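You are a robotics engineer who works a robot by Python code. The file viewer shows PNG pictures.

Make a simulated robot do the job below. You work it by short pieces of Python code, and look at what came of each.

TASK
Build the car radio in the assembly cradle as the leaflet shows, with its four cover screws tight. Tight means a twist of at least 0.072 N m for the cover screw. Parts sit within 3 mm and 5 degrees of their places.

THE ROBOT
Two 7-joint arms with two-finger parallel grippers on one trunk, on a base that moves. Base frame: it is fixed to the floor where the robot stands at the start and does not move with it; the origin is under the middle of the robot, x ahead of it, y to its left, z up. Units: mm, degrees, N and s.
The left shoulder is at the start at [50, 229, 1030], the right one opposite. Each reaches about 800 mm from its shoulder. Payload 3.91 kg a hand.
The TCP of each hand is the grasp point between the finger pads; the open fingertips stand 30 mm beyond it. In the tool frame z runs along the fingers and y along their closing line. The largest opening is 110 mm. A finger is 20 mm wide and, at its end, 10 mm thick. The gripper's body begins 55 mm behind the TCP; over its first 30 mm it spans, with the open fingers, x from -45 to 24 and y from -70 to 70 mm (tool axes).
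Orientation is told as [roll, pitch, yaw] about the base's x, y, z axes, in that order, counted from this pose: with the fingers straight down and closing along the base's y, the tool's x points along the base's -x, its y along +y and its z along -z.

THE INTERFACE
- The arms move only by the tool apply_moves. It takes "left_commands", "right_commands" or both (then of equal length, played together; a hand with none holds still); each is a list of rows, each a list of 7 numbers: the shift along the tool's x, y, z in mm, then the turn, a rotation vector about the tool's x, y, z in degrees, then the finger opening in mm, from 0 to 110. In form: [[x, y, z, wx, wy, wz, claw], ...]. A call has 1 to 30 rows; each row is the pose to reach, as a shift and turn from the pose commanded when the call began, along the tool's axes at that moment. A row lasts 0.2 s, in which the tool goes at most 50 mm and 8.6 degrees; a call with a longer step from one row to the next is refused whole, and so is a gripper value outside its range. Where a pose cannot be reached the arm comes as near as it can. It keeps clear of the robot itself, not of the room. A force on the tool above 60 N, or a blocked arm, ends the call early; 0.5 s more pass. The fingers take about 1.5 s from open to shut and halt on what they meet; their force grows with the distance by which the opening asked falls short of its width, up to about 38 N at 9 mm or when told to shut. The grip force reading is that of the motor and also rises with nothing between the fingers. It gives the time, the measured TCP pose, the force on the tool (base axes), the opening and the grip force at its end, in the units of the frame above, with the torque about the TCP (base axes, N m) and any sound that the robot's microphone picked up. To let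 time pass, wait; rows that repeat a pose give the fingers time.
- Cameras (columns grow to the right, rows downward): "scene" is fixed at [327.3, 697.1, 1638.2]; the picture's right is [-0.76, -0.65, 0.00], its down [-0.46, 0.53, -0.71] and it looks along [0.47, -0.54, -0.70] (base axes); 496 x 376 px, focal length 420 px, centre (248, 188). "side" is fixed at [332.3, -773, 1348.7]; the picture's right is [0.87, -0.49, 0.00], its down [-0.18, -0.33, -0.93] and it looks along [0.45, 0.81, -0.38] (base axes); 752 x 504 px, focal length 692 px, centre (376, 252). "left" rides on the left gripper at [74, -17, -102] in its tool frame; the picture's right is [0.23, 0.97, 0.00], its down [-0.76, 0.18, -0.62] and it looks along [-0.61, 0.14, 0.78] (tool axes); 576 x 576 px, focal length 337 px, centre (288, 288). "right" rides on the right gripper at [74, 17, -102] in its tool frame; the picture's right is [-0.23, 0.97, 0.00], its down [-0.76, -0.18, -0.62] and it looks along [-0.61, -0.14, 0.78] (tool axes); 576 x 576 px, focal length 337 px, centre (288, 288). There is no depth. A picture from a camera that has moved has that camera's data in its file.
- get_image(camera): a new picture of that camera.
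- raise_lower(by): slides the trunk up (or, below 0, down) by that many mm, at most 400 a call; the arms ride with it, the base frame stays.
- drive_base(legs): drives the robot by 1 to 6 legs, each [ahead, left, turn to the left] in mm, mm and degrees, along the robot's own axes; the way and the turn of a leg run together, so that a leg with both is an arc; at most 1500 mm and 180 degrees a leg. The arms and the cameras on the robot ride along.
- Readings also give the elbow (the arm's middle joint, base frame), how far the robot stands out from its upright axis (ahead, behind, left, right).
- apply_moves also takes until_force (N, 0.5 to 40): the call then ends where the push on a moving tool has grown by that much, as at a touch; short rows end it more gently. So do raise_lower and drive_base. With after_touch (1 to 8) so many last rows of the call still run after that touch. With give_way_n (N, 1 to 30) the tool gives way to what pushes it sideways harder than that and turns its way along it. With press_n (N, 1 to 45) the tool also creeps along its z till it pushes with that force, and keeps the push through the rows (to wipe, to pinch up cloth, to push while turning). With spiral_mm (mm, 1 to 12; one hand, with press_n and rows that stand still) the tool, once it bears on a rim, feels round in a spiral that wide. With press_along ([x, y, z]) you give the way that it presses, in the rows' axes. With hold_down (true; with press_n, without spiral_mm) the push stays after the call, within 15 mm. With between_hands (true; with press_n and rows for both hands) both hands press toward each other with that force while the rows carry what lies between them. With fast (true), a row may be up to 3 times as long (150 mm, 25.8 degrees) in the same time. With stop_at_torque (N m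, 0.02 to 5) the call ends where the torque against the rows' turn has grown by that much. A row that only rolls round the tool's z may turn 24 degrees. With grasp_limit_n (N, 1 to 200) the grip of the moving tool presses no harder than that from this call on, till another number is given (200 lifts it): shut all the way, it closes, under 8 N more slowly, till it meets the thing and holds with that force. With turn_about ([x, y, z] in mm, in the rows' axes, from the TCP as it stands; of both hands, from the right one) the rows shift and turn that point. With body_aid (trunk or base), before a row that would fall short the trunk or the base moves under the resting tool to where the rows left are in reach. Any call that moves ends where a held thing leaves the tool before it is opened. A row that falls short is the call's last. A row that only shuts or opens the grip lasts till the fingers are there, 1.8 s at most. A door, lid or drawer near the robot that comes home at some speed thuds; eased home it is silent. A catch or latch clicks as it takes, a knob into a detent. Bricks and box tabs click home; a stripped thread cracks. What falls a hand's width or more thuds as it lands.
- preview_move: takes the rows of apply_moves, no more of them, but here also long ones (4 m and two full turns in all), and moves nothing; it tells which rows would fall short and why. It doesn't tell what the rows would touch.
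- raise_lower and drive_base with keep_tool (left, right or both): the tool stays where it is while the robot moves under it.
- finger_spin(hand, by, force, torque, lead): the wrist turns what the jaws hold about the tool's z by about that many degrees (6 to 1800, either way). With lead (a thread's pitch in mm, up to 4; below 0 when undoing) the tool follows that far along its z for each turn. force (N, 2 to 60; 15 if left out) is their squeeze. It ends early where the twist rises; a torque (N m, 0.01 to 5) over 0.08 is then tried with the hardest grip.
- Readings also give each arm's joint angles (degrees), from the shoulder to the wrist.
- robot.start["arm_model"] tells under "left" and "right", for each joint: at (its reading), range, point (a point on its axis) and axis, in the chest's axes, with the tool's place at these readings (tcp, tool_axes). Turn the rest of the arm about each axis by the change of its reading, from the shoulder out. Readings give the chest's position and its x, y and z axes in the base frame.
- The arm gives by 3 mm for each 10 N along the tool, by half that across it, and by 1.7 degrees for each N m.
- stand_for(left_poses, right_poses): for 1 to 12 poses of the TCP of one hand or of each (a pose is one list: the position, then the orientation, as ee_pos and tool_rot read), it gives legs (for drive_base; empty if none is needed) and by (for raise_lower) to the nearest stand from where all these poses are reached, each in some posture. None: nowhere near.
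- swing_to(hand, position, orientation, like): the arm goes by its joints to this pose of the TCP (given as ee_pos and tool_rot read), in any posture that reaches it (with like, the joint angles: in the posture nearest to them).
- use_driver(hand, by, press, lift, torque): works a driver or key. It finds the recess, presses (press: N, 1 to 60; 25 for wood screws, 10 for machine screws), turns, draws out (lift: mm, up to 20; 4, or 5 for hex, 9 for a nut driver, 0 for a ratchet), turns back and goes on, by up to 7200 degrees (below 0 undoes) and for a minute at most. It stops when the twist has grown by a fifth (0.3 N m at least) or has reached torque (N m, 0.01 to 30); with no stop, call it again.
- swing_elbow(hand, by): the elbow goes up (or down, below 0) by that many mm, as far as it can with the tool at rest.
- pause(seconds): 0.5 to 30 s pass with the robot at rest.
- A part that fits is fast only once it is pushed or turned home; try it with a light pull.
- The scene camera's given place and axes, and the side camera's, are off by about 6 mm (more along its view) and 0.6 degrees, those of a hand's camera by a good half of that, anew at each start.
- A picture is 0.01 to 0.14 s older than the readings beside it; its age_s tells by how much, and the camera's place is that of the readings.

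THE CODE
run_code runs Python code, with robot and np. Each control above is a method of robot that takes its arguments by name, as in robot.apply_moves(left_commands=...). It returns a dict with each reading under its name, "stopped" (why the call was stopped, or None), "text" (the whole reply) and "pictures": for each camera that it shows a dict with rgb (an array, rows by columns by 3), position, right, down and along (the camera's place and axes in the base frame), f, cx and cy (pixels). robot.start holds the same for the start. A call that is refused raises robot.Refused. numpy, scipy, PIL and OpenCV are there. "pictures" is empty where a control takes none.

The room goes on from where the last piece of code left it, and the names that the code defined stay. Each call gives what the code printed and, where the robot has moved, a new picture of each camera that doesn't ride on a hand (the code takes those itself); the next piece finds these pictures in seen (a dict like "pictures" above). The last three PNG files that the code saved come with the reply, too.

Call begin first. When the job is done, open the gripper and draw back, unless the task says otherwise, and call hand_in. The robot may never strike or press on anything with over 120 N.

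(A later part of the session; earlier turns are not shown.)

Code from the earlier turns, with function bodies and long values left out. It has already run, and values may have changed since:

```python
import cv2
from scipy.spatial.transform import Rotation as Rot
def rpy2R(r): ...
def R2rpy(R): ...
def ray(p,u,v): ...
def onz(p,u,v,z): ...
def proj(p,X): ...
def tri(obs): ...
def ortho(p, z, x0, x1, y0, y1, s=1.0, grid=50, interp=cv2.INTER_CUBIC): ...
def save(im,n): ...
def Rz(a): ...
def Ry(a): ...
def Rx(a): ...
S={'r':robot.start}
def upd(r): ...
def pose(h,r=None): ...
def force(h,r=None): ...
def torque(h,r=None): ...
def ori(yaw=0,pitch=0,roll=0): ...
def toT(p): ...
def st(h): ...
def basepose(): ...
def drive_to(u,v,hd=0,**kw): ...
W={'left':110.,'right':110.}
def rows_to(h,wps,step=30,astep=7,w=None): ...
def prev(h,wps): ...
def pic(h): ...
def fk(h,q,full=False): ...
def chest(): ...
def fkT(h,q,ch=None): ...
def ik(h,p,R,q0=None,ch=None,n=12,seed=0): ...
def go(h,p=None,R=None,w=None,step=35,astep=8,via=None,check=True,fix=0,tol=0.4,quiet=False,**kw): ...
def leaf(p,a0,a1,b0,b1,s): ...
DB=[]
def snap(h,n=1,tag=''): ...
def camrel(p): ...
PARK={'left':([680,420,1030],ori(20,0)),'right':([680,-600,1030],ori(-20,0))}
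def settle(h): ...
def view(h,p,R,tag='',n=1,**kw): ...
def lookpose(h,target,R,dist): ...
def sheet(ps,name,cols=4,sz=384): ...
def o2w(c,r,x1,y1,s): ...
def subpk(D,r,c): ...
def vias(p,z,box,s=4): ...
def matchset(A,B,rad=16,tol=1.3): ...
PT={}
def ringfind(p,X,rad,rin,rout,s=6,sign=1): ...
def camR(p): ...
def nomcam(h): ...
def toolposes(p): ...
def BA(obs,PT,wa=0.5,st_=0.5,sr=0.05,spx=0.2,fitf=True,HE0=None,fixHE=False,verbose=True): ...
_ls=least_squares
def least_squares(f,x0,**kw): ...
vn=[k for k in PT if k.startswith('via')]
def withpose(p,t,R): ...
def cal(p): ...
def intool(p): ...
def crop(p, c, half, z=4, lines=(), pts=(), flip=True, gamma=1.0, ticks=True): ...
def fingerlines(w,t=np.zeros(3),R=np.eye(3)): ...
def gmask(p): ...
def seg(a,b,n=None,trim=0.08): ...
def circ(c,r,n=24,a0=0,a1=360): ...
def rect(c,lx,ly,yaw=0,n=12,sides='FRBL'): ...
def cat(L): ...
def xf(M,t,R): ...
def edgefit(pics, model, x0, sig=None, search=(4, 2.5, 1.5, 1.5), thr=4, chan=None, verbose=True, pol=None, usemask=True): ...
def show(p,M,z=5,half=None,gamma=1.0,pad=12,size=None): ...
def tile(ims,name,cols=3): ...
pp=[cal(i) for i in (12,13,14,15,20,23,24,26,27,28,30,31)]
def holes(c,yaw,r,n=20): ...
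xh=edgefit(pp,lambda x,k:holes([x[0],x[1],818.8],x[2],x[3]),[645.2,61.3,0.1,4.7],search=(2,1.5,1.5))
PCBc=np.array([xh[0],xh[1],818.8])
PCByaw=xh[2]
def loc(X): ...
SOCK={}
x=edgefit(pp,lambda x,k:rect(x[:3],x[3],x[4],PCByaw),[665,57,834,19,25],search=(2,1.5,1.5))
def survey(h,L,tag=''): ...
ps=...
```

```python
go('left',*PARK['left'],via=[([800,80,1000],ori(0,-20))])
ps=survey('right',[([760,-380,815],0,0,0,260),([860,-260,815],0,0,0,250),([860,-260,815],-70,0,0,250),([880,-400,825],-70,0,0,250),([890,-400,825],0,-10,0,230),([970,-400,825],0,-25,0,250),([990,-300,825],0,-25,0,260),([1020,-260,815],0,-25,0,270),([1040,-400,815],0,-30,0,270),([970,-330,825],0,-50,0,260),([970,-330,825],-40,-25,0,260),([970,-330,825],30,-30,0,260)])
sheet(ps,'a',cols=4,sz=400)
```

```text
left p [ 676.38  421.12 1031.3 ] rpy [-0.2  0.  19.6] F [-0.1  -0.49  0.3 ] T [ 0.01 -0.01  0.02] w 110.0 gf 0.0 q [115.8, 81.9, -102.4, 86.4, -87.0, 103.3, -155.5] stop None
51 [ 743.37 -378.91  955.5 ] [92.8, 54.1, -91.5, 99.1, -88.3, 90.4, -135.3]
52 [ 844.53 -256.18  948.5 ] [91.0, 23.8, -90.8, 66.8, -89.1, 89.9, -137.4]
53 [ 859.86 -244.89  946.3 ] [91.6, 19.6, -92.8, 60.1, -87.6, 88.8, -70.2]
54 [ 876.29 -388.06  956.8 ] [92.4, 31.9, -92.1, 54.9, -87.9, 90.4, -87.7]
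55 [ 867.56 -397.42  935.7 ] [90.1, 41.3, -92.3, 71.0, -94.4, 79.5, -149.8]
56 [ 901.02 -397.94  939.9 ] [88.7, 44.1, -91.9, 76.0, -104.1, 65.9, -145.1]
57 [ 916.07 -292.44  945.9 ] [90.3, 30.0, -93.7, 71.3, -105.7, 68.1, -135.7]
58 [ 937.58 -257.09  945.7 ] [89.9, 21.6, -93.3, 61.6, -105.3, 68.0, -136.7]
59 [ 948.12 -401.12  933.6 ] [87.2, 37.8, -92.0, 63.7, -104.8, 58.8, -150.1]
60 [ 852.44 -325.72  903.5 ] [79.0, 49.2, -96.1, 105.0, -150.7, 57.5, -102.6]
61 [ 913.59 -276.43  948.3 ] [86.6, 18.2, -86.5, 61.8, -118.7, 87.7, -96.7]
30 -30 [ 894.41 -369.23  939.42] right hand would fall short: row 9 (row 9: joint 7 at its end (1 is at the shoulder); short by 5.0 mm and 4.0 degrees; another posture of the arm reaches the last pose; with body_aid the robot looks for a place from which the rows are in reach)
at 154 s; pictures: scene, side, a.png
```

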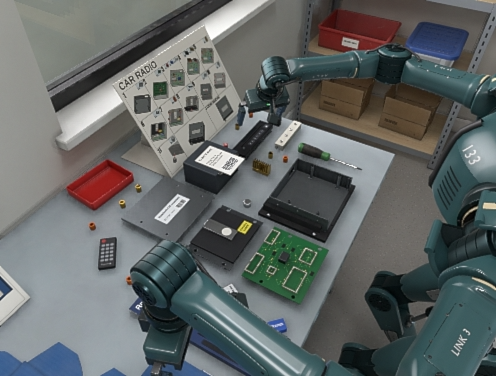

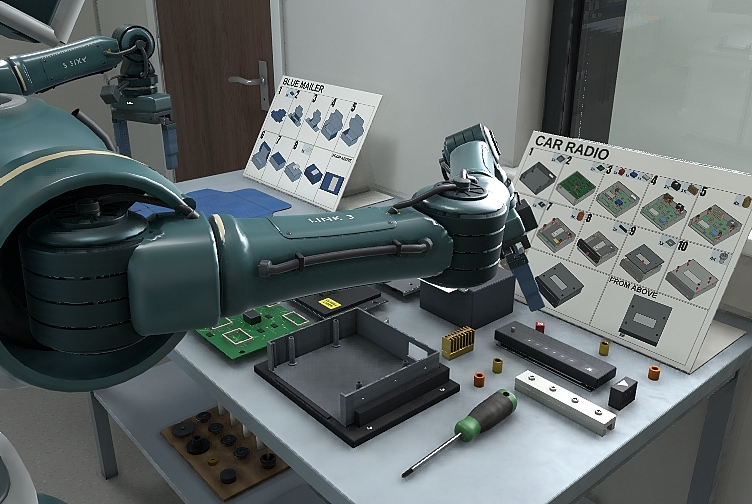

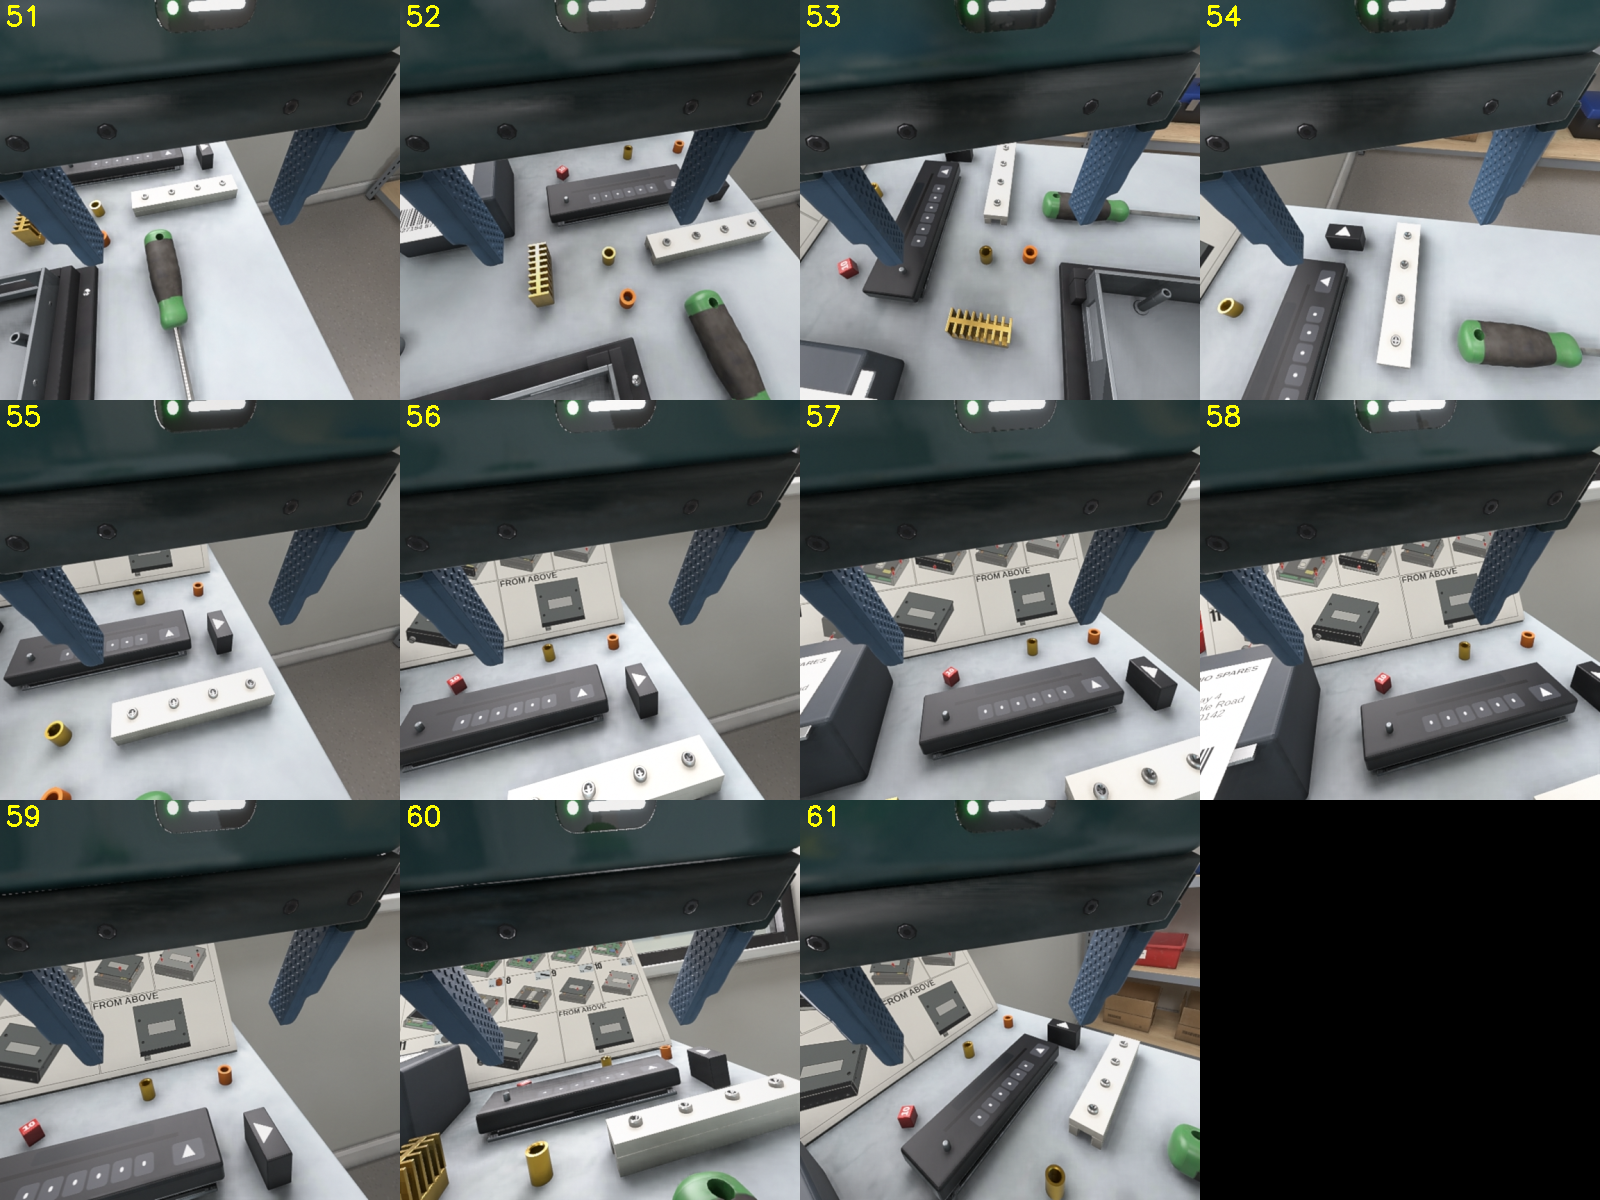

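```python
save(crop(cal(60),(240,130),(240,130),3.2,gamma=0.7),'a')
save(crop(cal(61),(300,140),(160,140),4.5,gamma=0.7),'b')
save(crop(cal(59),(340,110),(235,110),3.3,gamma=0.7),'c')
```

```text
at 154 s; pictures: a.png, b.png, c.png
```

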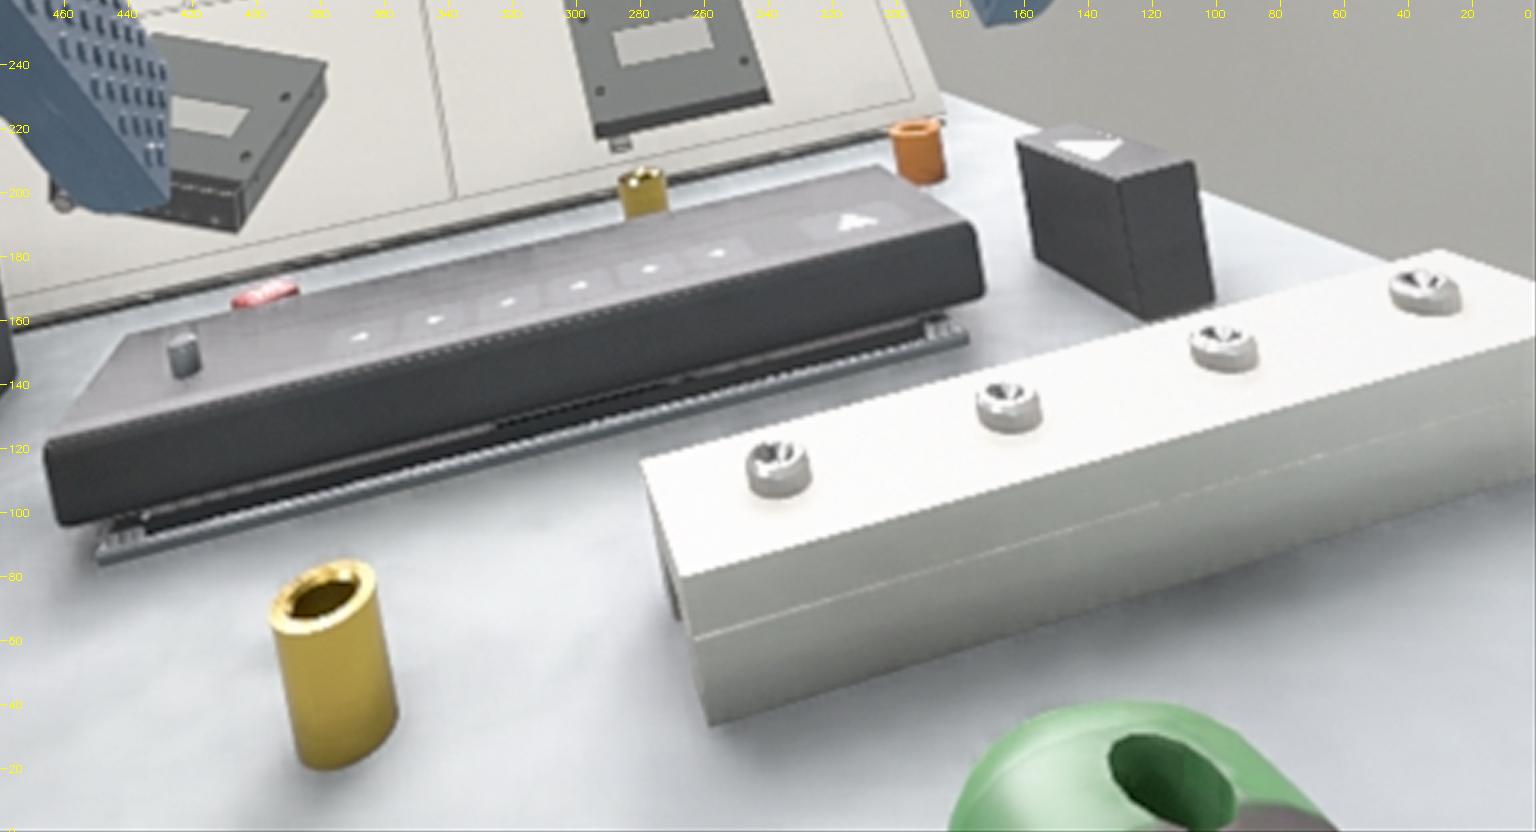

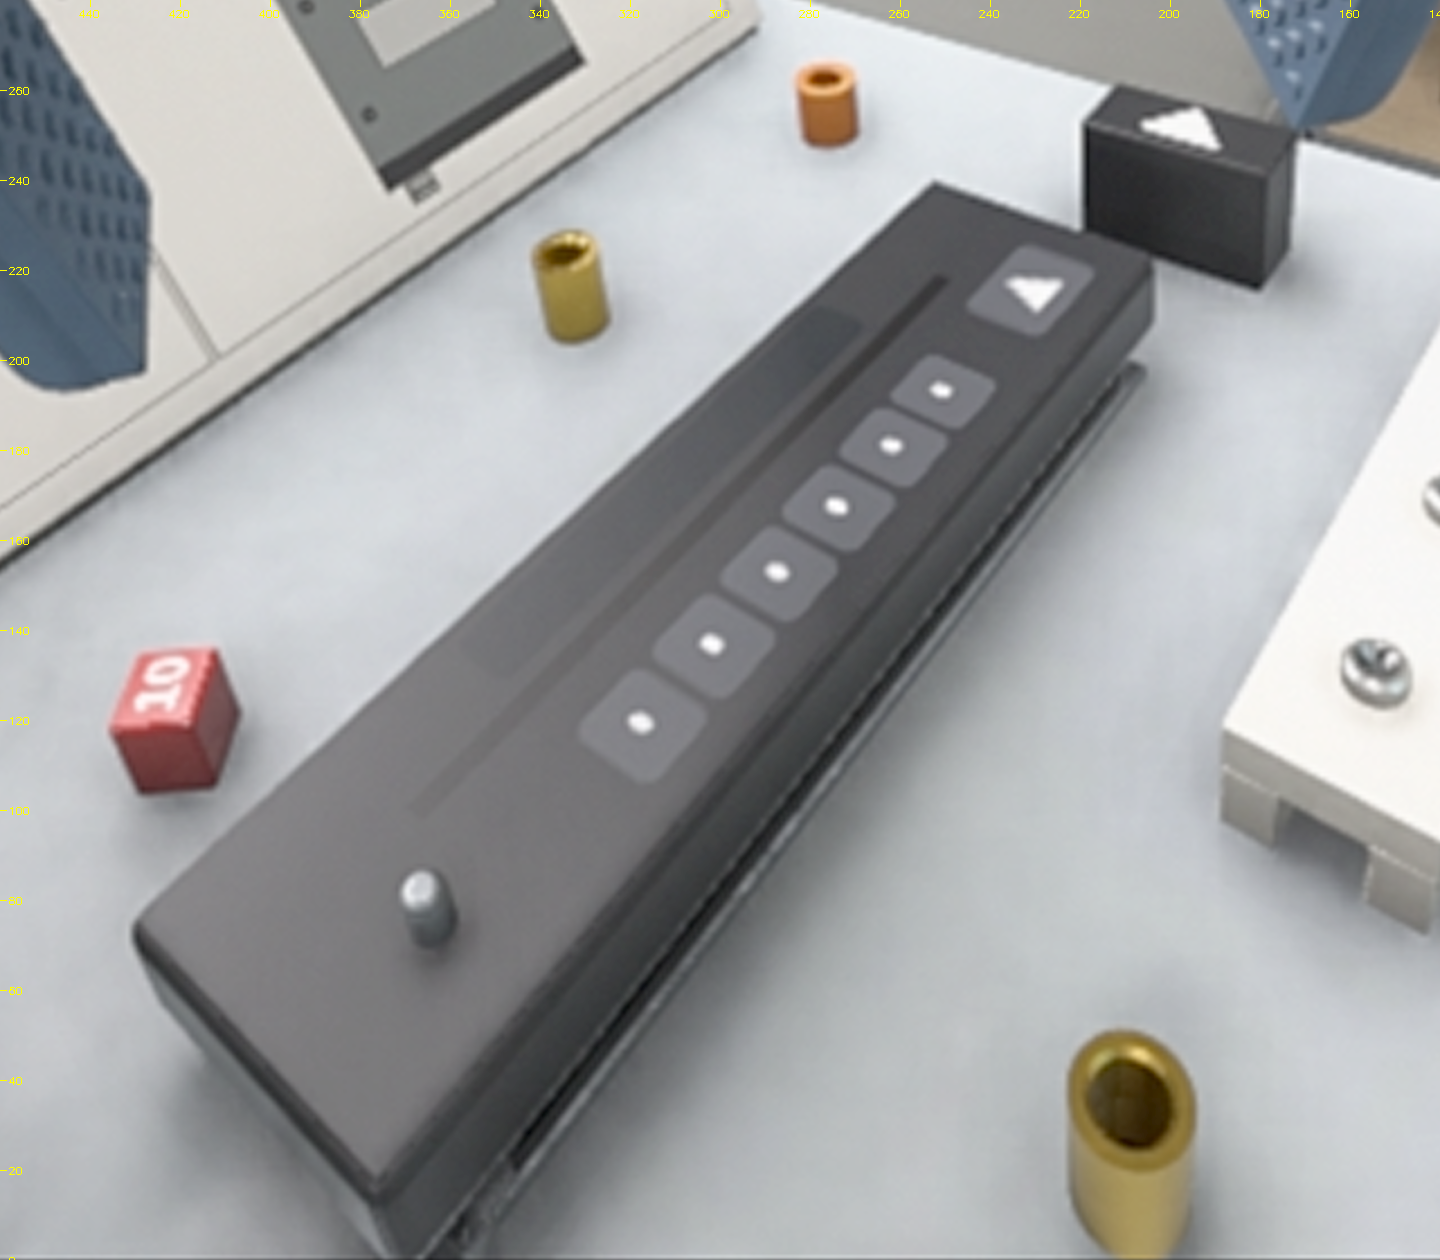

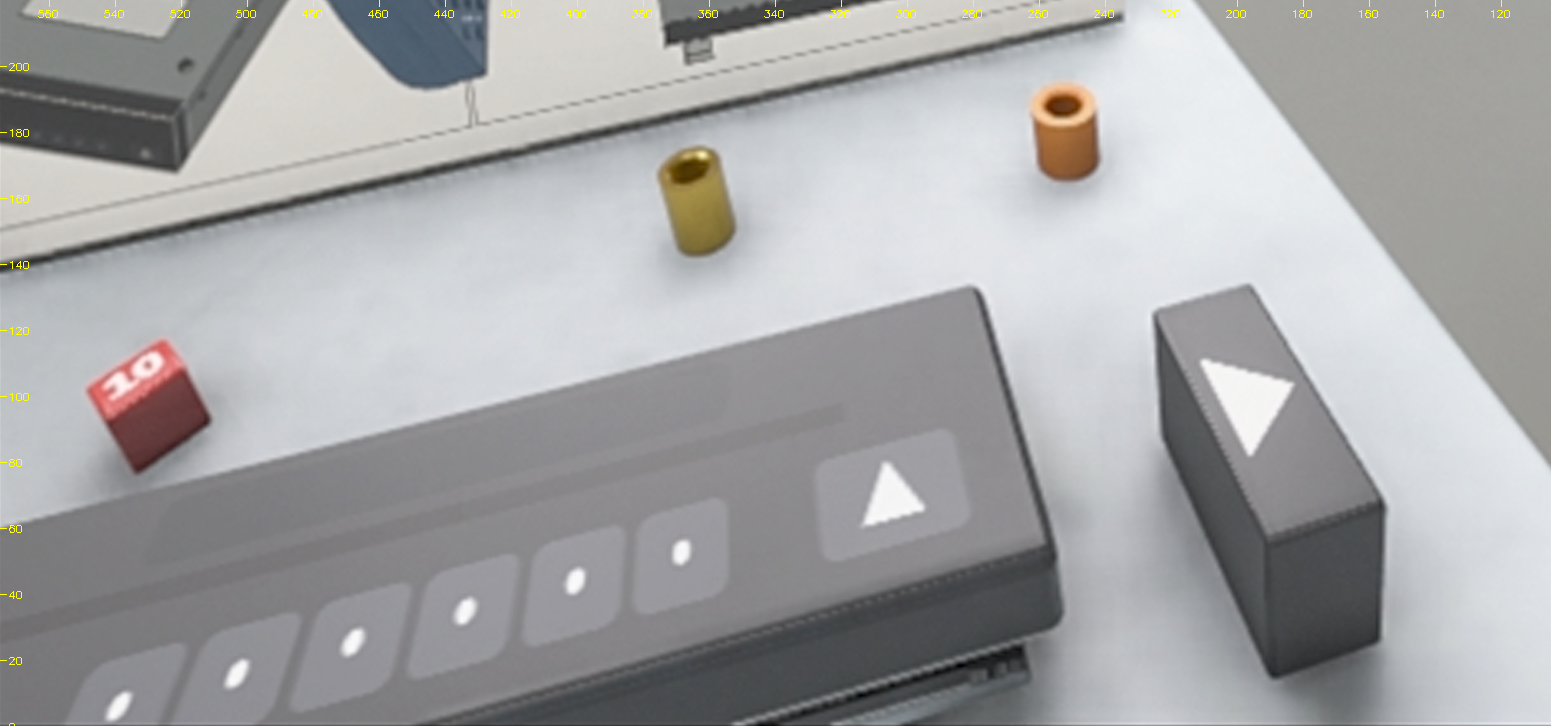

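```python
go('right',*PARK['right'],via=[([800,-400,1020],ori(-20,0))])
VIA=np.array([loc(PT[k]) for k in vn]);VIA[:,2]=0   # board frame
def pnp(p,X,uv,sp=0.5,sr=0.04,spx=0.1):
    t0,Rr=p['t'],p['R']
    def mk(x): return withpose(p,t0+x[:3],Rot.from_rotvec(np.radians(x[3:])).as_matrix()@Rr)
    s=_ls(lambda x:np.r_[((proj(mk(x),X)-uv)/spx).ravel(),x[:3]/sp,x[3:]/sr],np.zeros(6),loss='soft_l1',f_scale=2)
    q=mk(s.x);q['res']=float(np.sqrt(((proj(q,X)-uv)**2).mean()));q['n']=len(X);return q
def via_obs(p,c,yaw):
    Xw=VIA@Rz(yaw).T+c
    Bv=vias(p,c[2],(c[0]-65,c[0]+95,c[1]-90,c[1]+90))
    m=matchset(Xw,Bv,rad=4) if len(Bv)>=4 else []
    return np.array([i for i,j in m],int),np.array([proj(p,Bv[j]) for i,j in m])
def loc_pcb(p,c,yaw,**kw):
    i,uv=via_obs(p,c,yaw);return pnp(p,(VIA@Rz(yaw).T+c)[i],uv,**kw)
chip=PCBc+Rz(PCByaw)@[22,-4,0]
Rg=ori(PCByaw)
go('left',chip+[0,0,110],Rg,w=44,via=[([680,100,990],Rg)]);settle('left')
def rel(h,d=(0,0,0),rv=(0,0,0),w=None,n=1,hold=0,**kw):
    # shift d and turn rv (table axes) from the commanded pose
    if w is not None: W[h]=float(w)
    p,R=pose(h);d=R.T@np.array(d,float);rv=R.T@np.array(rv,float)
    n=max(n,int(np.ceil(np.linalg.norm(d)/40)),int(np.ceil(np.linalg.norm(rv)/8)))
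    rows=[[*map(float,d*i/n),*map(float,rv*i/n),W[h]] for i in list(range(1,n+1))+[n]*hold]
    return upd(robot.apply_moves(**{h+'_commands':rows},**kw))
q0=loc_pcb(cal(snap('left')),PCBc,PCByaw);print(q0['t'],q0['res'],q0['n'])
acc=np.zeros(3)
for d in [(0,0,0),(1,0,0),(0,1,0),(-1,0,0),(0,-0.5,0),(0.3,0,0),(0,0,-10),(0,0,-10),(0,0,-20),(0,0,20),(0,0,-20)]:
    rel('left',d,hold=2);acc+=d
    p=snap('left');q=loc_pcb(cal(p),PCBc,PCByaw);(ta,Ra),(tb,Rb)=toolposes(p)
    print(d,'true-cmd',q['t']-q0['t']-acc,'cam-true',ta-q['t'],'tcp-true',tb-q['t'],'fk-true',fkT('left',p['q'])[0]-q['t'],R2rpy(q['R']),round(q['res'],2),q['n'])
```

```text
right p [ 677.52 -601.79 1029.3 ] rpy [  0.2  -0.1 -20. ] F [0.84 0.14 0.7 ] T [ 0.    0.01 -0.01] w 110.1 gf 0.0 q [87.4, 79.9, -71.7, 91.4, -89.9, 105.6, -149.0] stop None
left p [671.73  59.09 928.7 ] rpy [0.1 0.1 0.4] F [ 1.04 -0.92  0.4 ] T [-0.01  0.03 -0.02] w 43.6 gf 0.0 q [101.5, 45.4, -106.0, 116.1, -86.1, 79.6, -109.9] stop None
[672.66  58.93 929.22] 0.03673960782269002 37
(0, 0, 0) true-cmd [-0.03  0.07  0.1 ] cam-true [0.08 0.56 0.03] tcp-true [-0.93  0.41 -0.52] fk-true [-0.38  1.2   0.11] [0.08 0.09 0.42] 0.04 37
(1, 0, 0) true-cmd [-0.38 -0.7  -0.89] cam-true [ 0.37 -0.28  0.47] tcp-true [ 0.11  0.43 -0.74] fk-true [-0.57  1.15 -0.6 ] [0.05 0.13 0.43] 0.03 37
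(0, 1, 0) true-cmd [-0.42 -1.78 -0.86] cam-true [ 0.28 -0.31  0.44] tcp-true [ 0.02  0.43 -0.76] fk-true [-0.53  1.23 -0.62] [0.06 0.17 0.41] 0.03 37
(-1, 0, 0) true-cmd [-0.19 -1.64 -1.45] cam-true [ 0.2  -0.05  0.46] tcp-true [-0.48  0.55 -0.87] fk-true [-0.47  0.68 -0.11] [0.08 0.16 0.43] 0.03 36
(0, -0.5, 0) true-cmd [-1.05 -1.65 -1.28] cam-true [ 0.74 -0.31 -0.23] tcp-true [-0.09  0.74 -0.55] fk-true [ 0.08  1.2  -0.33] [0.07 0.13 0.42] 0.03 37
(0.3, 0, 0) true-cmd [-1.39 -1.67 -2.26] cam-true [-0.85 -0.96 -1.87] tcp-true [-1.15  1.4  -0.26] fk-true [0.18 1.03 0.05] [0.06 0.1  0.43] 0.03 36
(0, 0, -10) true-cmd [-2.78 -2.56 -1.88] cam-true [-0.72 -0.57  0.26] tcp-true [0.4  0.01 0.15] fk-true [-0.26  1.   -0.2 ] [0.12 0.18 0.41] 0.04 36
(0, 0, -10) true-cmd [-1.82 -2.1  -1.92] cam-true [ 0.17 -0.03  0.76] tcp-true [-0.06 -0.45  0.69] fk-true [-0.7   0.92 -0.43] [0.1  0.16 0.44] 0.05 36
(0, 0, -20) true-cmd [-1.71 -3.46 -1.36] cam-true [ 0.32  0.08 -0.12] tcp-true [-0.3   0.74 -0.77] fk-true [ 0.03  1.31 -0.16] [0.09 0.13 0.39] 0.04 34
(0, 0, 20) true-cmd [-1.81 -3.19 -2.66] cam-true [ 0.17 -0.39 -0.67] tcp-true [-0.26  0.17  0.93] fk-true [ 1.3  -0.39 -0.21] [0.06 0.18 0.43] 0.04 35
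(0, 0, -20) true-cmd [-1.95 -4.58 -1.82] cam-true [ 0.28 -0.57  0.43] tcp-true [0.56 0.4  0.19] fk-true [ 1.29 -0.25 -0.6 ] [0.1  0.14 0.43] 0.04 33
at 168 s; pictures: scene, side
```

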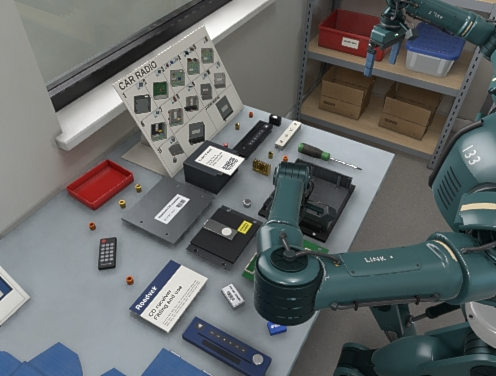

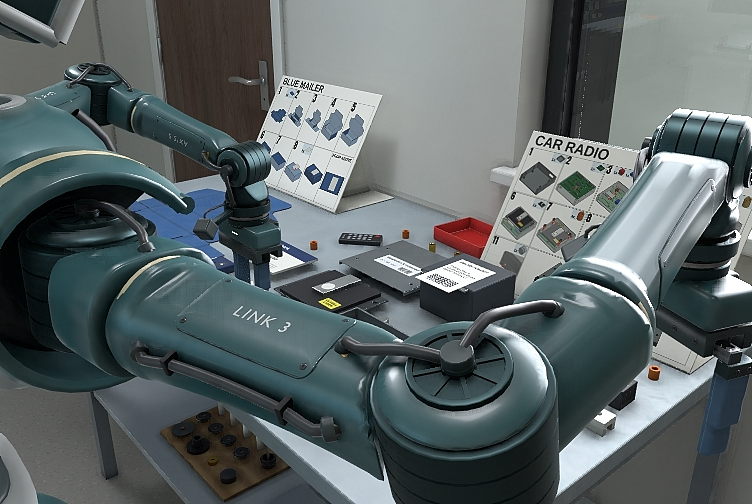

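```python
def trial(h,ds,**kw):
    q0=loc_pcb(cal(snap(h)),PCBc,PCByaw);acc=np.zeros(3);last=q0['t']
    for d in ds:
        if d is None: upd(robot.pause(seconds=2));d=(0,0,0)
        else: rel(h,d,**kw)
        acc+=d
        p=snap(h);q=loc_pcb(cal(p),PCBc,PCByaw);DB.pop()
        print(d,'err',q['t']-q0['t']-acc,'step',q['t']-last,R2rpy(q['R']),p['q'],S['r']['clock']);last=q['t']
trial('left',[None,(0,0,0),(0,0,0),(5,0,0),(-5,0,0),(5,0,0),(-5,0,0),(5,0,0),(-5,0,0),None,(0,0,10),(0,0,-10),(0,0,10),(0,0,-10),(0,5,0),(0,-5,0),(0,5,0),(0,-5,0)]+[(0,0.5,0)]*8+[(0,-0.5,0)]*8,hold=1)
```

```text
(0, 0, 0) err [ 0.03 -0.1   0.16] step [ 0.03 -0.1   0.16] [0.09 0.11 0.43] [96.6, 43.9, -108.8, 115.3, -91.7, 75.2, -108.3] 169.8
(0, 0, 0) err [ 0.03 -0.1   0.17] step [-0. -0.  0.] [0.08 0.11 0.42] [96.6, 43.9, -108.8, 115.3, -91.7, 75.2, -108.3] 170.3
(0, 0, 0) err [ 0.06 -0.12  0.16] step [ 0.03 -0.01 -0.01] [0.09 0.14 0.43] [96.6, 43.9, -108.8, 115.3, -91.7, 75.2, -108.3] 170.8
(5, 0, 0) err [0.59 1.09 0.24] step [5.53 1.2  0.08] [0.06 0.17 0.46] [96.5, 43.8, -108.7, 114.1, -91.4, 75.3, -109.3] 171.4
(-5, 0, 0) err [0.35 1.79 0.16] step [-5.23  0.7  -0.08] [0.07 0.09 0.41] [96.5, 44.3, -108.8, 115.4, -91.7, 75.3, -108.6] 172.1
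(5, 0, 0) err [-0.09  2.09  0.3 ] step [4.56 0.3  0.14] [0.06 0.13 0.47] [96.4, 44.0, -108.6, 114.3, -91.5, 75.4, -109.3] 172.6
(-5, 0, 0) err [0.09 1.69 0.26] step [-4.82 -0.4  -0.04] [0.08 0.13 0.38] [96.4, 44.3, -108.6, 115.4, -91.8, 75.4, -108.6] 173.1
(5, 0, 0) err [-0.39  1.33  0.39] step [ 4.52 -0.36  0.14] [0.09 0.17 0.46] [96.4, 43.9, -108.5, 114.4, -91.5, 75.4, -109.2] 173.7
(-5, 0, 0) err [0.04 1.69 0.38] step [-4.57  0.36 -0.01] [0.07 0.13 0.39] [96.4, 44.3, -108.6, 115.4, -91.8, 75.5, -108.6] 174.2
(0, 0, 0) err [0.28 1.78 0.38] step [ 0.24  0.09 -0.01] [0.06 0.15 0.41] [96.4, 44.3, -108.5, 115.4, -91.8, 75.5, -108.6] 176.2
(0, 0, 10) err [-0.23  2.61 -0.44] step [-0.51  0.83  9.19] [0.08 0.13 0.44] [97.3, 44.8, -107.9, 115.8, -90.7, 76.5, -108.8] 176.8
(0, 0, -10) err [-0.43  3.67 -0.12] step [-0.2   1.05 -9.68] [0.09 0.13 0.44] [96.2, 44.8, -108.4, 115.6, -92.0, 75.5, -108.7] 177.4
(0, 0, 10) err [ 0.    4.4  -0.08] step [ 0.43  0.73 10.03] [0.08 0.18 0.45] [97.2, 45.1, -107.7, 115.8, -90.7, 76.7, -109.1] 178.0
(0, 0, -10) err [0.23 2.42 0.91] step [ 0.23 -1.98 -9.  ] [0.07 0.08 0.39] [96.1, 44.5, -108.1, 115.5, -91.9, 75.8, -108.7] 178.5
(0, 5, 0) err [0.07 2.8  0.8 ] step [-0.17  5.38 -0.11] [0.07 0.13 0.43] [96.1, 45.5, -108.2, 115.7, -92.0, 75.8, -109.4] 179.1
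(0, -5, 0) err [0.03 2.86 1.01] step [-0.04 -4.93  0.21] [0.1  0.1  0.38] [96.0, 44.6, -108.0, 115.5, -92.0, 75.9, -108.8] 179.7
(0, 5, 0) err [0.7  2.41 0.9 ] step [ 0.67  4.55 -0.11] [0.06 0.16 0.45] [96.0, 45.4, -108.1, 115.5, -92.0, 75.9, -109.4] 180.4
(0, -5, 0) err [0.7  2.85 1.63] step [ 0.   -4.57  0.73] [0.07 0.13 0.41] [97.8, 44.1, -110.2, 115.4, -91.1, 74.4, -108.8] 181.2
(0, 0.5, 0) err [1.3  2.72 0.86] step [ 0.6   0.37 -0.77] [0.07 0.12 0.4 ] [97.8, 44.2, -110.2, 115.2, -91.1, 74.4, -108.9] 181.7
(0, 0.5, 0) err [0.78 3.19 0.72] step [-0.52  0.97 -0.14] [0.07 0.15 0.44] [97.8, 44.4, -110.2, 115.4, -91.1, 74.5, -109.0] 182.2
(0, 0.5, 0) err [ 0.37  3.7  -0.22] step [-0.41  1.01 -0.94] [0.07 0.09 0.44] [97.7, 44.5, -110.3, 115.5, -91.3, 74.4, -109.0] 182.7
(0, 0.5, 0) err [ 0.26  3.13 -0.28] step [-0.11 -0.07 -0.06] [0.07 0.14 0.43] [97.7, 44.6, -110.3, 115.5, -91.3, 74.4, -109.0] 183.2
(0, 0.5, 0) err [ 0.28  2.59 -0.27] step [ 0.02 -0.04  0.02] [0.07 0.14 0.43] [97.7, 44.5, -110.3, 115.5, -91.3, 74.4, -109.0] 183.7
(0, 0.5, 0) err [ 1.16  2.48 -0.22] step [0.87 0.39 0.05] [0.06 0.14 0.4 ] [97.7, 44.6, -110.3, 115.3, -91.2, 74.4, -109.2] 184.2
(0, 0.5, 0) err [0.69 3.02 0.81] step [-0.46  1.04  1.03] [0.06 0.2  0.45] [97.8, 44.8, -110.2, 115.5, -91.2, 74.5, -109.3] 184.7
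(0, 0.5, 0) err [0.73 2.42 0.8 ] step [ 0.03 -0.1  -0.01] [0.07 0.16 0.43] [97.8, 44.8, -110.2, 115.5, -91.2, 74.5, -109.3] 185.2
(0, -0.5, 0) err [0.7  2.86 0.79] step [-0.03 -0.05 -0.01] [0.07 0.16 0.42] [97.8, 44.8, -110.2, 115.5, -91.2, 74.5, -109.3] 185.7
(0, -0.5, 0) err [1.16 2.34 0.86] step [ 0.46 -1.03  0.06] [0.07 0.13 0.41] [97.8, 44.6, -110.2, 115.3, -91.1, 74.5, -109.2] 186.2
(0, -0.5, 0) err [0.27 2.41 0.83] step [-0.88 -0.42 -0.03] [0.09 0.11 0.43] [97.8, 44.6, -110.2, 115.5, -91.2, 74.5, -109.0] 186.7
(0, -0.5, 0) err [0.81 1.88 0.86] step [ 0.53 -1.03  0.03] [0.09 0.14 0.41] [97.8, 44.3, -110.1, 115.4, -91.1, 74.5, -109.0] 187.2
(0, -0.5, 0) err [0.77 2.45 0.79] step [-0.04  0.07 -0.08] [0.09 0.14 0.41] [97.7, 44.4, -110.1, 115.4, -91.1, 74.5, -109.0] 187.7
(0, -0.5, 0) err [0.56 2.23 0.9 ] step [-0.21 -0.72  0.11] [0.08 0.1  0.4 ] [97.7, 44.3, -110.1, 115.4, -91.2, 74.5, -108.9] 188.5
(0, -0.5, 0) err [-0.26  1.31  0.88] step [-0.82 -1.41 -0.02] [0.09 0.1  0.39] [97.7, 44.1, -110.0, 115.5, -91.2, 74.5, -108.5] 189.1
(0, -0.5, 0) err [-0.2   1.74  0.81] step [ 0.06 -0.08 -0.07] [0.09 0.13 0.42] [97.7, 44.0, -110.0, 115.5, -91.2, 74.5, -108.5] 189.6
at 190 s; pictures: scene, side
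```

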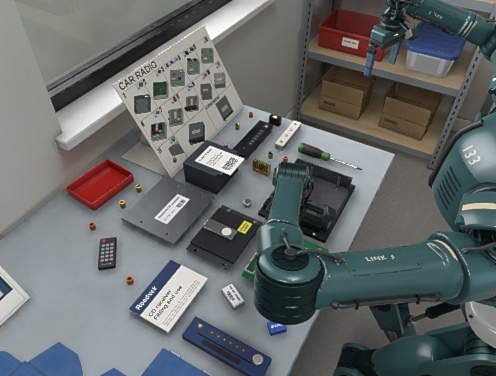

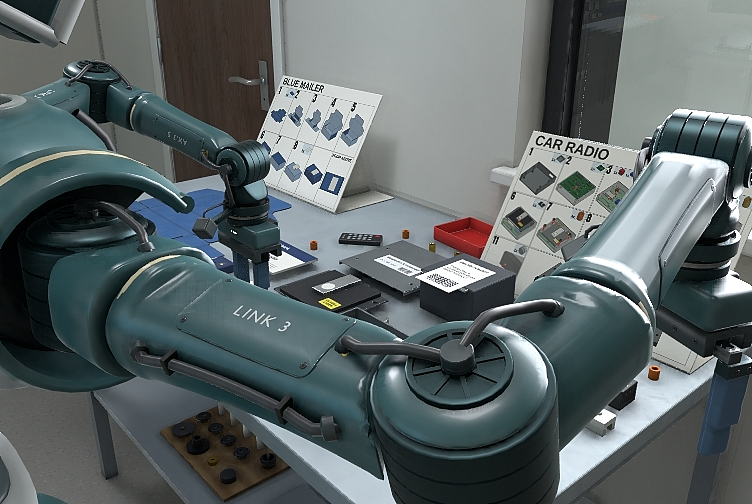

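```python
print('rows5');trial('left',[(0.4,0,0)]*5+[(0,0,-2)]*5,n=5,hold=2)
print('until');trial('left',[(-0.4,0,0)]*5+[(0,0,2)]*5,n=2,until_force=5)
print('giveway');trial('left',[(0,0.4,0)]*5+[(0,0,-2)]*5,n=2,give_way_n=5)
```

```text
rows5
(0.4, 0, 0) err [ 0.26  1.09 -0.56] step [ 0.66  1.09 -0.56] [0.06 0.16 0.42] [97.6, 44.2, -110.1, 115.4, -91.2, 74.5, -108.8] 191.1
(0.4, 0, 0) err [ 0.6   0.05 -0.7 ] step [ 0.73 -1.05 -0.14] [0.08 0.11 0.42] [97.5, 43.9, -110.0, 115.2, -91.2, 74.5, -108.7] 192.6
(0.4, 0, 0) err [ 0.92 -0.08  0.36] step [ 0.73 -0.12  1.06] [0.07 0.14 0.42] [97.6, 43.9, -109.9, 115.0, -91.1, 74.6, -108.8] 194.1
(0.4, 0, 0) err [ 0.06  0.87 -0.66] step [-0.47  0.95 -1.02] [0.07 0.17 0.42] [97.5, 44.1, -110.0, 115.1, -91.2, 74.5, -108.9] 195.6
(0.4, 0, 0) err [0.92 0.47 0.43] step [ 1.27 -0.4   1.09] [0.08 0.09 0.44] [97.6, 43.9, -109.8, 114.9, -91.0, 74.6, -109.0] 197.1
(0, 0, -2) err [0.98 0.4  0.88] step [ 0.05 -0.06 -1.54] [0.06 0.13 0.42] [97.4, 43.9, -109.9, 114.8, -91.2, 74.5, -109.0] 198.6
(0, 0, -2) err [ 0.52  1.35 -0.83] step [-0.45  0.95 -3.71] [0.08 0.17 0.43] [97.0, 44.0, -110.1, 114.8, -91.7, 74.2, -109.0] 200.4
(0, 0, -2) err [ 1.9   0.94 -1.01] step [ 1.38 -0.41 -2.18] [0.08 0.14 0.44] [96.7, 43.8, -110.2, 114.4, -91.9, 74.0, -109.1] 201.9
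(0, 0, -2) err [ 0.98  0.46 -1.15] step [-0.93 -0.49 -2.14] [0.09 0.17 0.44] [96.4, 43.7, -110.3, 114.5, -92.2, 73.8, -108.9] 203.4
(0, 0, -2) err [ 0.91  0.43 -0.12] step [-0.07 -0.03 -0.97] [0.07 0.15 0.42] [96.3, 43.7, -110.4, 114.5, -92.3, 73.7, -108.8] 204.9
until
(-0.4, 0, 0) err [ 0.38 -0.05  0.01] step [-0.02 -0.05  0.01] [0.07 0.15 0.41] [96.3, 43.7, -110.4, 114.5, -92.3, 73.7, -108.8] 205.5
(-0.4, 0, 0) err [-0.78  0.33 -1.22] step [-1.57  0.38 -1.22] [0.08 0.19 0.39] [96.2, 43.8, -110.5, 114.8, -92.6, 73.6, -108.7] 206.2
(-0.4, 0, 0) err [-0.15  0.39 -0.93] step [0.23 0.05 0.28] [0.09 0.15 0.42] [96.2, 43.8, -110.5, 114.7, -92.6, 73.6, -108.7] 206.8
(-0.4, 0, 0) err [ 0.26  0.41 -0.94] step [ 0.01  0.02 -0.01] [0.08 0.15 0.42] [96.2, 43.8, -110.5, 114.7, -92.6, 73.6, -108.7] 207.4
(-0.4, 0, 0) err [-0.27 -0.17 -0.01] step [-0.93 -0.58  0.94] [0.09 0.13 0.4 ] [96.3, 43.8, -110.4, 114.9, -92.5, 73.7, -108.5] 208.3
(0, 0, 2) err [-0.11 -0.96 -0.11] step [ 0.16 -0.8   1.9 ] [0.07 0.11 0.43] [96.5, 43.7, -110.2, 115.0, -92.3, 73.9, -108.4] 209.0
(0, 0, 2) err [-0.55 -0.19 -0.07] step [-0.44  0.78  2.04] [0.11 0.08 0.42] [96.7, 44.0, -110.1, 115.2, -92.1, 74.2, -108.5] 209.8
(0, 0, 2) err [-0.44 -0.17 -1.  ] step [0.11 0.02 1.07] [0.08 0.12 0.42] [96.8, 44.0, -110.0, 115.2, -92.0, 74.3, -108.5] 210.5
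(0, 0, 2) err [-0.07  0.13 -1.5 ] step [0.37 0.3  1.5 ] [0.09 0.11 0.42] [97.0, 44.1, -109.9, 115.2, -91.7, 74.4, -108.7] 211.3
(0, 0, 2) err [ 0.45 -0.5  -0.49] step [ 0.52 -0.64  3.  ] [0.05 0.16 0.41] [97.2, 44.0, -109.6, 115.2, -91.4, 74.7, -108.7] 212.2
giveway
(0, 0.4, 0) err [-0.   -0.29 -0.04] step [-0.    0.11 -0.04] [0.05 0.15 0.42] [97.2, 44.0, -109.6, 115.2, -91.4, 74.7, -108.7] 212.8
(0, 0.4, 0) err [-0.55  0.18 -0.17] step [-0.54  0.87 -0.12] [0.05 0.15 0.42] [97.2, 44.2, -109.6, 115.3, -91.4, 74.7, -108.7] 213.7
(0, 0.4, 0) err [ 0.32  0.22 -0.07] step [0.87 0.44 0.1 ] [0.06 0.12 0.41] [97.2, 44.2, -109.6, 115.2, -91.4, 74.8, -108.9] 214.3
(0, 0.4, 0) err [ 0.33 -0.12 -0.13] step [ 0.02  0.06 -0.06] [0.07 0.16 0.42] [97.2, 44.2, -109.6, 115.1, -91.4, 74.8, -108.9] 214.9
(0, 0.4, 0) err [-0.17  0.38 -0.18] step [-0.5   0.91 -0.05] [0.07 0.14 0.43] [97.2, 44.4, -109.7, 115.3, -91.4, 74.8, -109.0] 215.6
(0, 0, -2) err [-0.15  0.51 -0.19] step [ 0.01  0.12 -2.01] [0.08 0.16 0.42] [97.0, 44.4, -109.8, 115.2, -91.7, 74.6, -109.0] 216.4
(0, 0, -2) err [-0.31  0.4  -0.5 ] step [-0.16 -0.11 -2.31] [0.07 0.15 0.41] [96.7, 44.4, -109.9, 115.1, -92.0, 74.4, -108.9] 217.3
(0, 0, -2) err [-0.25  0.34  0.13] step [ 0.06 -0.06 -1.36] [0.07 0.16 0.41] [96.5, 44.3, -110.0, 115.1, -92.2, 74.2, -108.9] 218.1
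(0, 0, -2) err [-0.26  0.19 -0.  ] step [-0.01 -0.15 -2.14] [0.09 0.16 0.42] [96.3, 44.2, -110.1, 115.0, -92.4, 74.0, -108.8] 218.8
(0, 0, -2) err [-0.24  0.2  -0.12] step [ 0.02  0.01 -2.12] [0.1  0.11 0.42] [96.1, 44.2, -110.2, 114.9, -92.7, 73.8, -108.8] 219.6
at 220 s; pictures: scene, side
```

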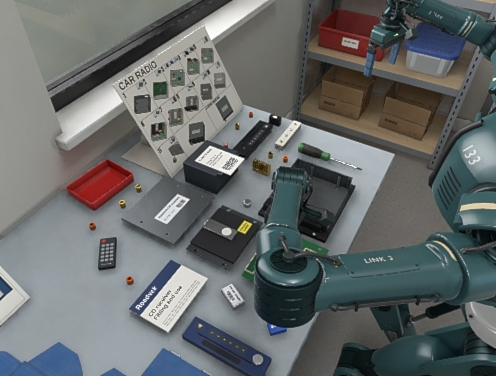

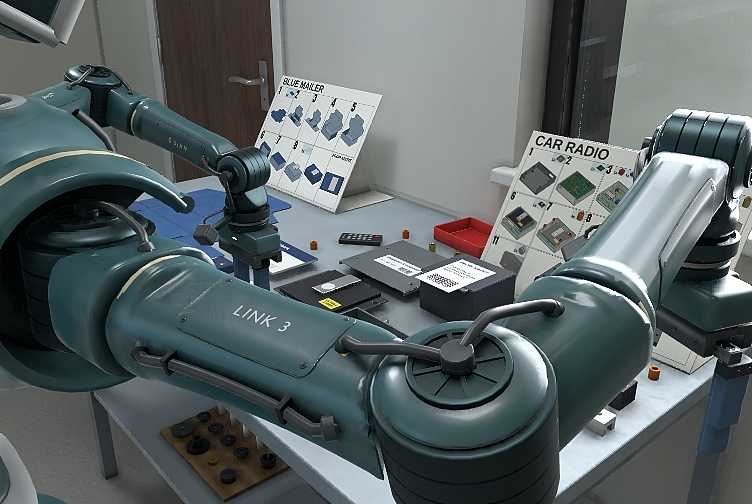

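```python
rs=np.random.RandomState(1);LOG=[];acc=np.zeros(3)
for k in range(30):
    d=rs.uniform(-1.5,1.5,3)-0.3*acc;acc+=d
    rel('left',d,n=1,hold=1,give_way_n=8)
    p=snap('left');q=loc_pcb(cal(p),PCBc,PCByaw);DB.pop();LOG.append(np.r_[acc,q['t'],R2rpy(q['R'])])
LOG=np.array(LOG);E=LOG[:,3:6]-LOG[:,:3];E-=E.mean(0);print(E.T,E.std(0))
best=[]
for a in np.arange(0,180,1.):
    for per in np.arange(0.7,1.4,0.01):
        s_=LOG[:,3]*np.cos(np.radians(a))+LOG[:,4]*np.sin(np.radians(a));best.append((abs(np.exp(2j*np.pi*s_/per).mean()),a,per))
best.sort(reverse=True);print(np.array(best[:3]));print(np.array([b for b in best if abs(b[1]-best[0][1])>30][:3]))
print(max((abs(np.exp(2j*np.pi*LOG[:,5]/per).mean()),per) for per in np.arange(.7,1.4,.01)))
```

```text
[[-0.23 -0.48  0.12 -0.05 -0.24  0.07 -0.04 -0.37 -0.58  0.08 -0.17  0.27 -0.15 -0.12  0.36  0.4   0.21 -0.   -0.48  0.08  0.14  0.24  0.05 -0.01  0.29  0.49
   0.28 -0.09  0.16 -0.2 ]
 [-0.43  0.3   0.49 -0.39 -0.03 -0.11  0.29  0.29  0.27 -0.17  0.22 -0.06  0.42 -0.42  0.34 -0.23 -0.01  0.23  0.11  0.27 -0.2   0.   -0.26  0.01  0.12  0.13
  -0.32 -0.51 -0.15 -0.19]
 [ 0.54 -0.16 -0.53 -0.18  0.12  0.2   0.17 -0.3   0.12 -0.   -0.02  0.1  -0.37  0.15  0.34  0.6   0.15  0.19  0.24  0.28 -0.33 -0.33 -0.56  0.04  0.25 -0.35
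  -0.37  0.36 -0.46  0.11]] [0.27 0.27 0.31]
[[  0.63 119.     1.14]
 [  0.63 120.     1.13]
 [  0.62 119.     1.15]]
[[ 0.53 74.    0.82]
 [ 0.53 74.    0.81]
 [ 0.53 73.    0.81]]
(np.float64(0.4409876843432973), np.float64(1.3300000000000005))
at 238 s; pictures: scene, side
```

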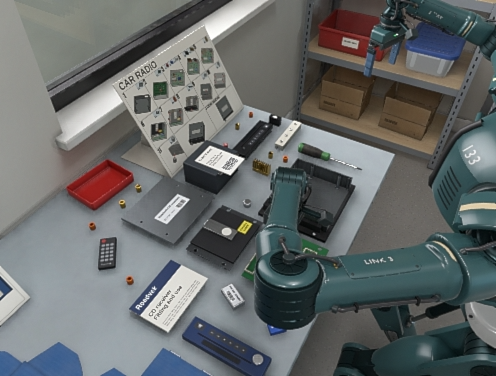

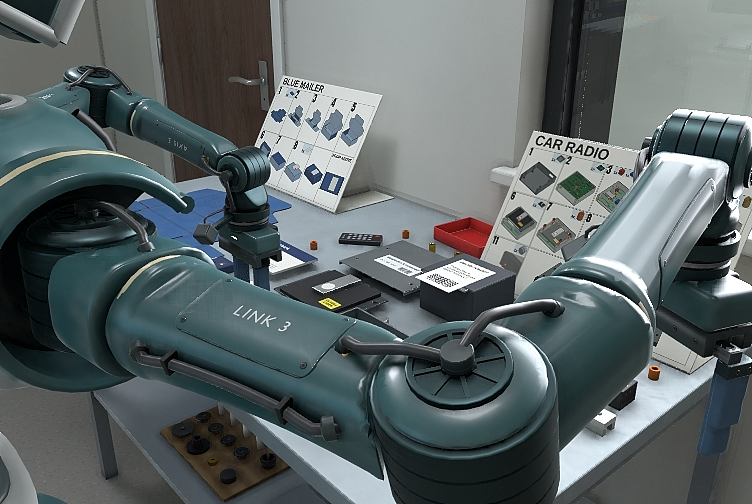

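```python
def fine(h,d=(0,0,0),rv=(0,0,0),gw=12,step=10,**kw):
    n=max(1,int(np.ceil(np.linalg.norm(d)/step)))
    r=rel(h,d,rv,n=n,hold=1,give_way_n=gw,**kw)
    if r['stopped']: print('STOP',r['stopped'])
    return r
def rotvec(Ra,Rb): return np.degrees(Rot.from_matrix(Rb@Ra.T).as_rotvec())  # from a to b, table axes
def servo(h,locate,t,R,tol=0.35,atol=0.2,ztol=0.8,tries=6,verbose=True,**kw):
    t=np.array(t,float)
    for k in range(tries+1):
        q=locate();e=t-q['t'];rv=rotvec(q['R'],R)
        if verbose: print(' servo e',e,'rv',rv,'res',round(q.get('res',0),2),q.get('n'))
        if (np.hypot(*e[:2])<tol and abs(e[2])<ztol and np.abs(rv).max()<atol) or k==tries: return q
        if np.abs(rv).max()<atol*0.7: rv=rv*0
        if abs(e[2])<ztol*0.7: e[2]=0
        r=fine(h,e,rv,**kw)
        if r['stopped']: return q
locP=lambda: loc_pcb(cal(snap('left')),PCBc,PCByaw)
q=servo('left',locP,chip+[0,0,50],Rg)
q=servo('left',locP,chip+[0,0,32.8],Rg)
st('left')
save(crop(q,(288,200),(288,170),2.5),'a')
```

```text
servo e [-5.89 -3.61 -8.89] rv [-0.06 -0.18 -0.28] res 0.05 33
 servo e [-0.19 -0.29  0.83] rv [-0.09 -0.19 -0.32] res 0.05 29
 servo e [-0.   -0.23 -0.14] rv [0.03 0.31 0.24] res 0.05 29
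 servo e [ 0.   -0.12 -0.18] rv [0.03 0.3  0.25] res 0.05 29
 servo e [ 0.53  0.64 -0.14] rv [-0.16 -0.4  -0.28] res 0.05 30
 servo e [-0.26 -0.28 -0.26] rv [ 0.31 -0.16  0.27] res 0.05 29
 servo e [ 0.01 -0.05 -0.14] rv [-0.    0.28 -0.29] res 0.13 30
 servo e [  0.01  -0.05 -17.33] rv [-0.    0.28 -0.29] res 0.13 31
 servo e [ 0.03 -0.03 -0.07] rv [-0.28  0.1   0.07] res 0.05 24
 servo e [-0.13 -0.06 -0.13] rv [ 0.   -0.39  0.07] res 0.05 26
 servo e [ 0.29 -0.14 -0.12] rv [0.16 0.32 0.07] res 0.04 23
 servo e [ 0.13  0.08 -0.08] rv [-0.24  0.06  0.05] res 0.05 26
 servo e [-0.55  0.63 -0.17] rv [-0.   -0.41  0.06] res 0.05 26
 servo e [ 0.61 -0.54 -0.2 ] rv [ 0.18  0.34 -0.39] res 0.08 24
left p [666.32  58.04 851.3 ] rpy [-0.2 -0.3  0.5] F [-0.41 -0.02  0.1 ] T [ 0.01 -0.02  0.03] w 43.6 gf 0.1 q [92.5, 44.0, -111.0, 115.1, -97.0, 71.5, -107.1] stop None
at 246 s; pictures: scene, side, a.png
```

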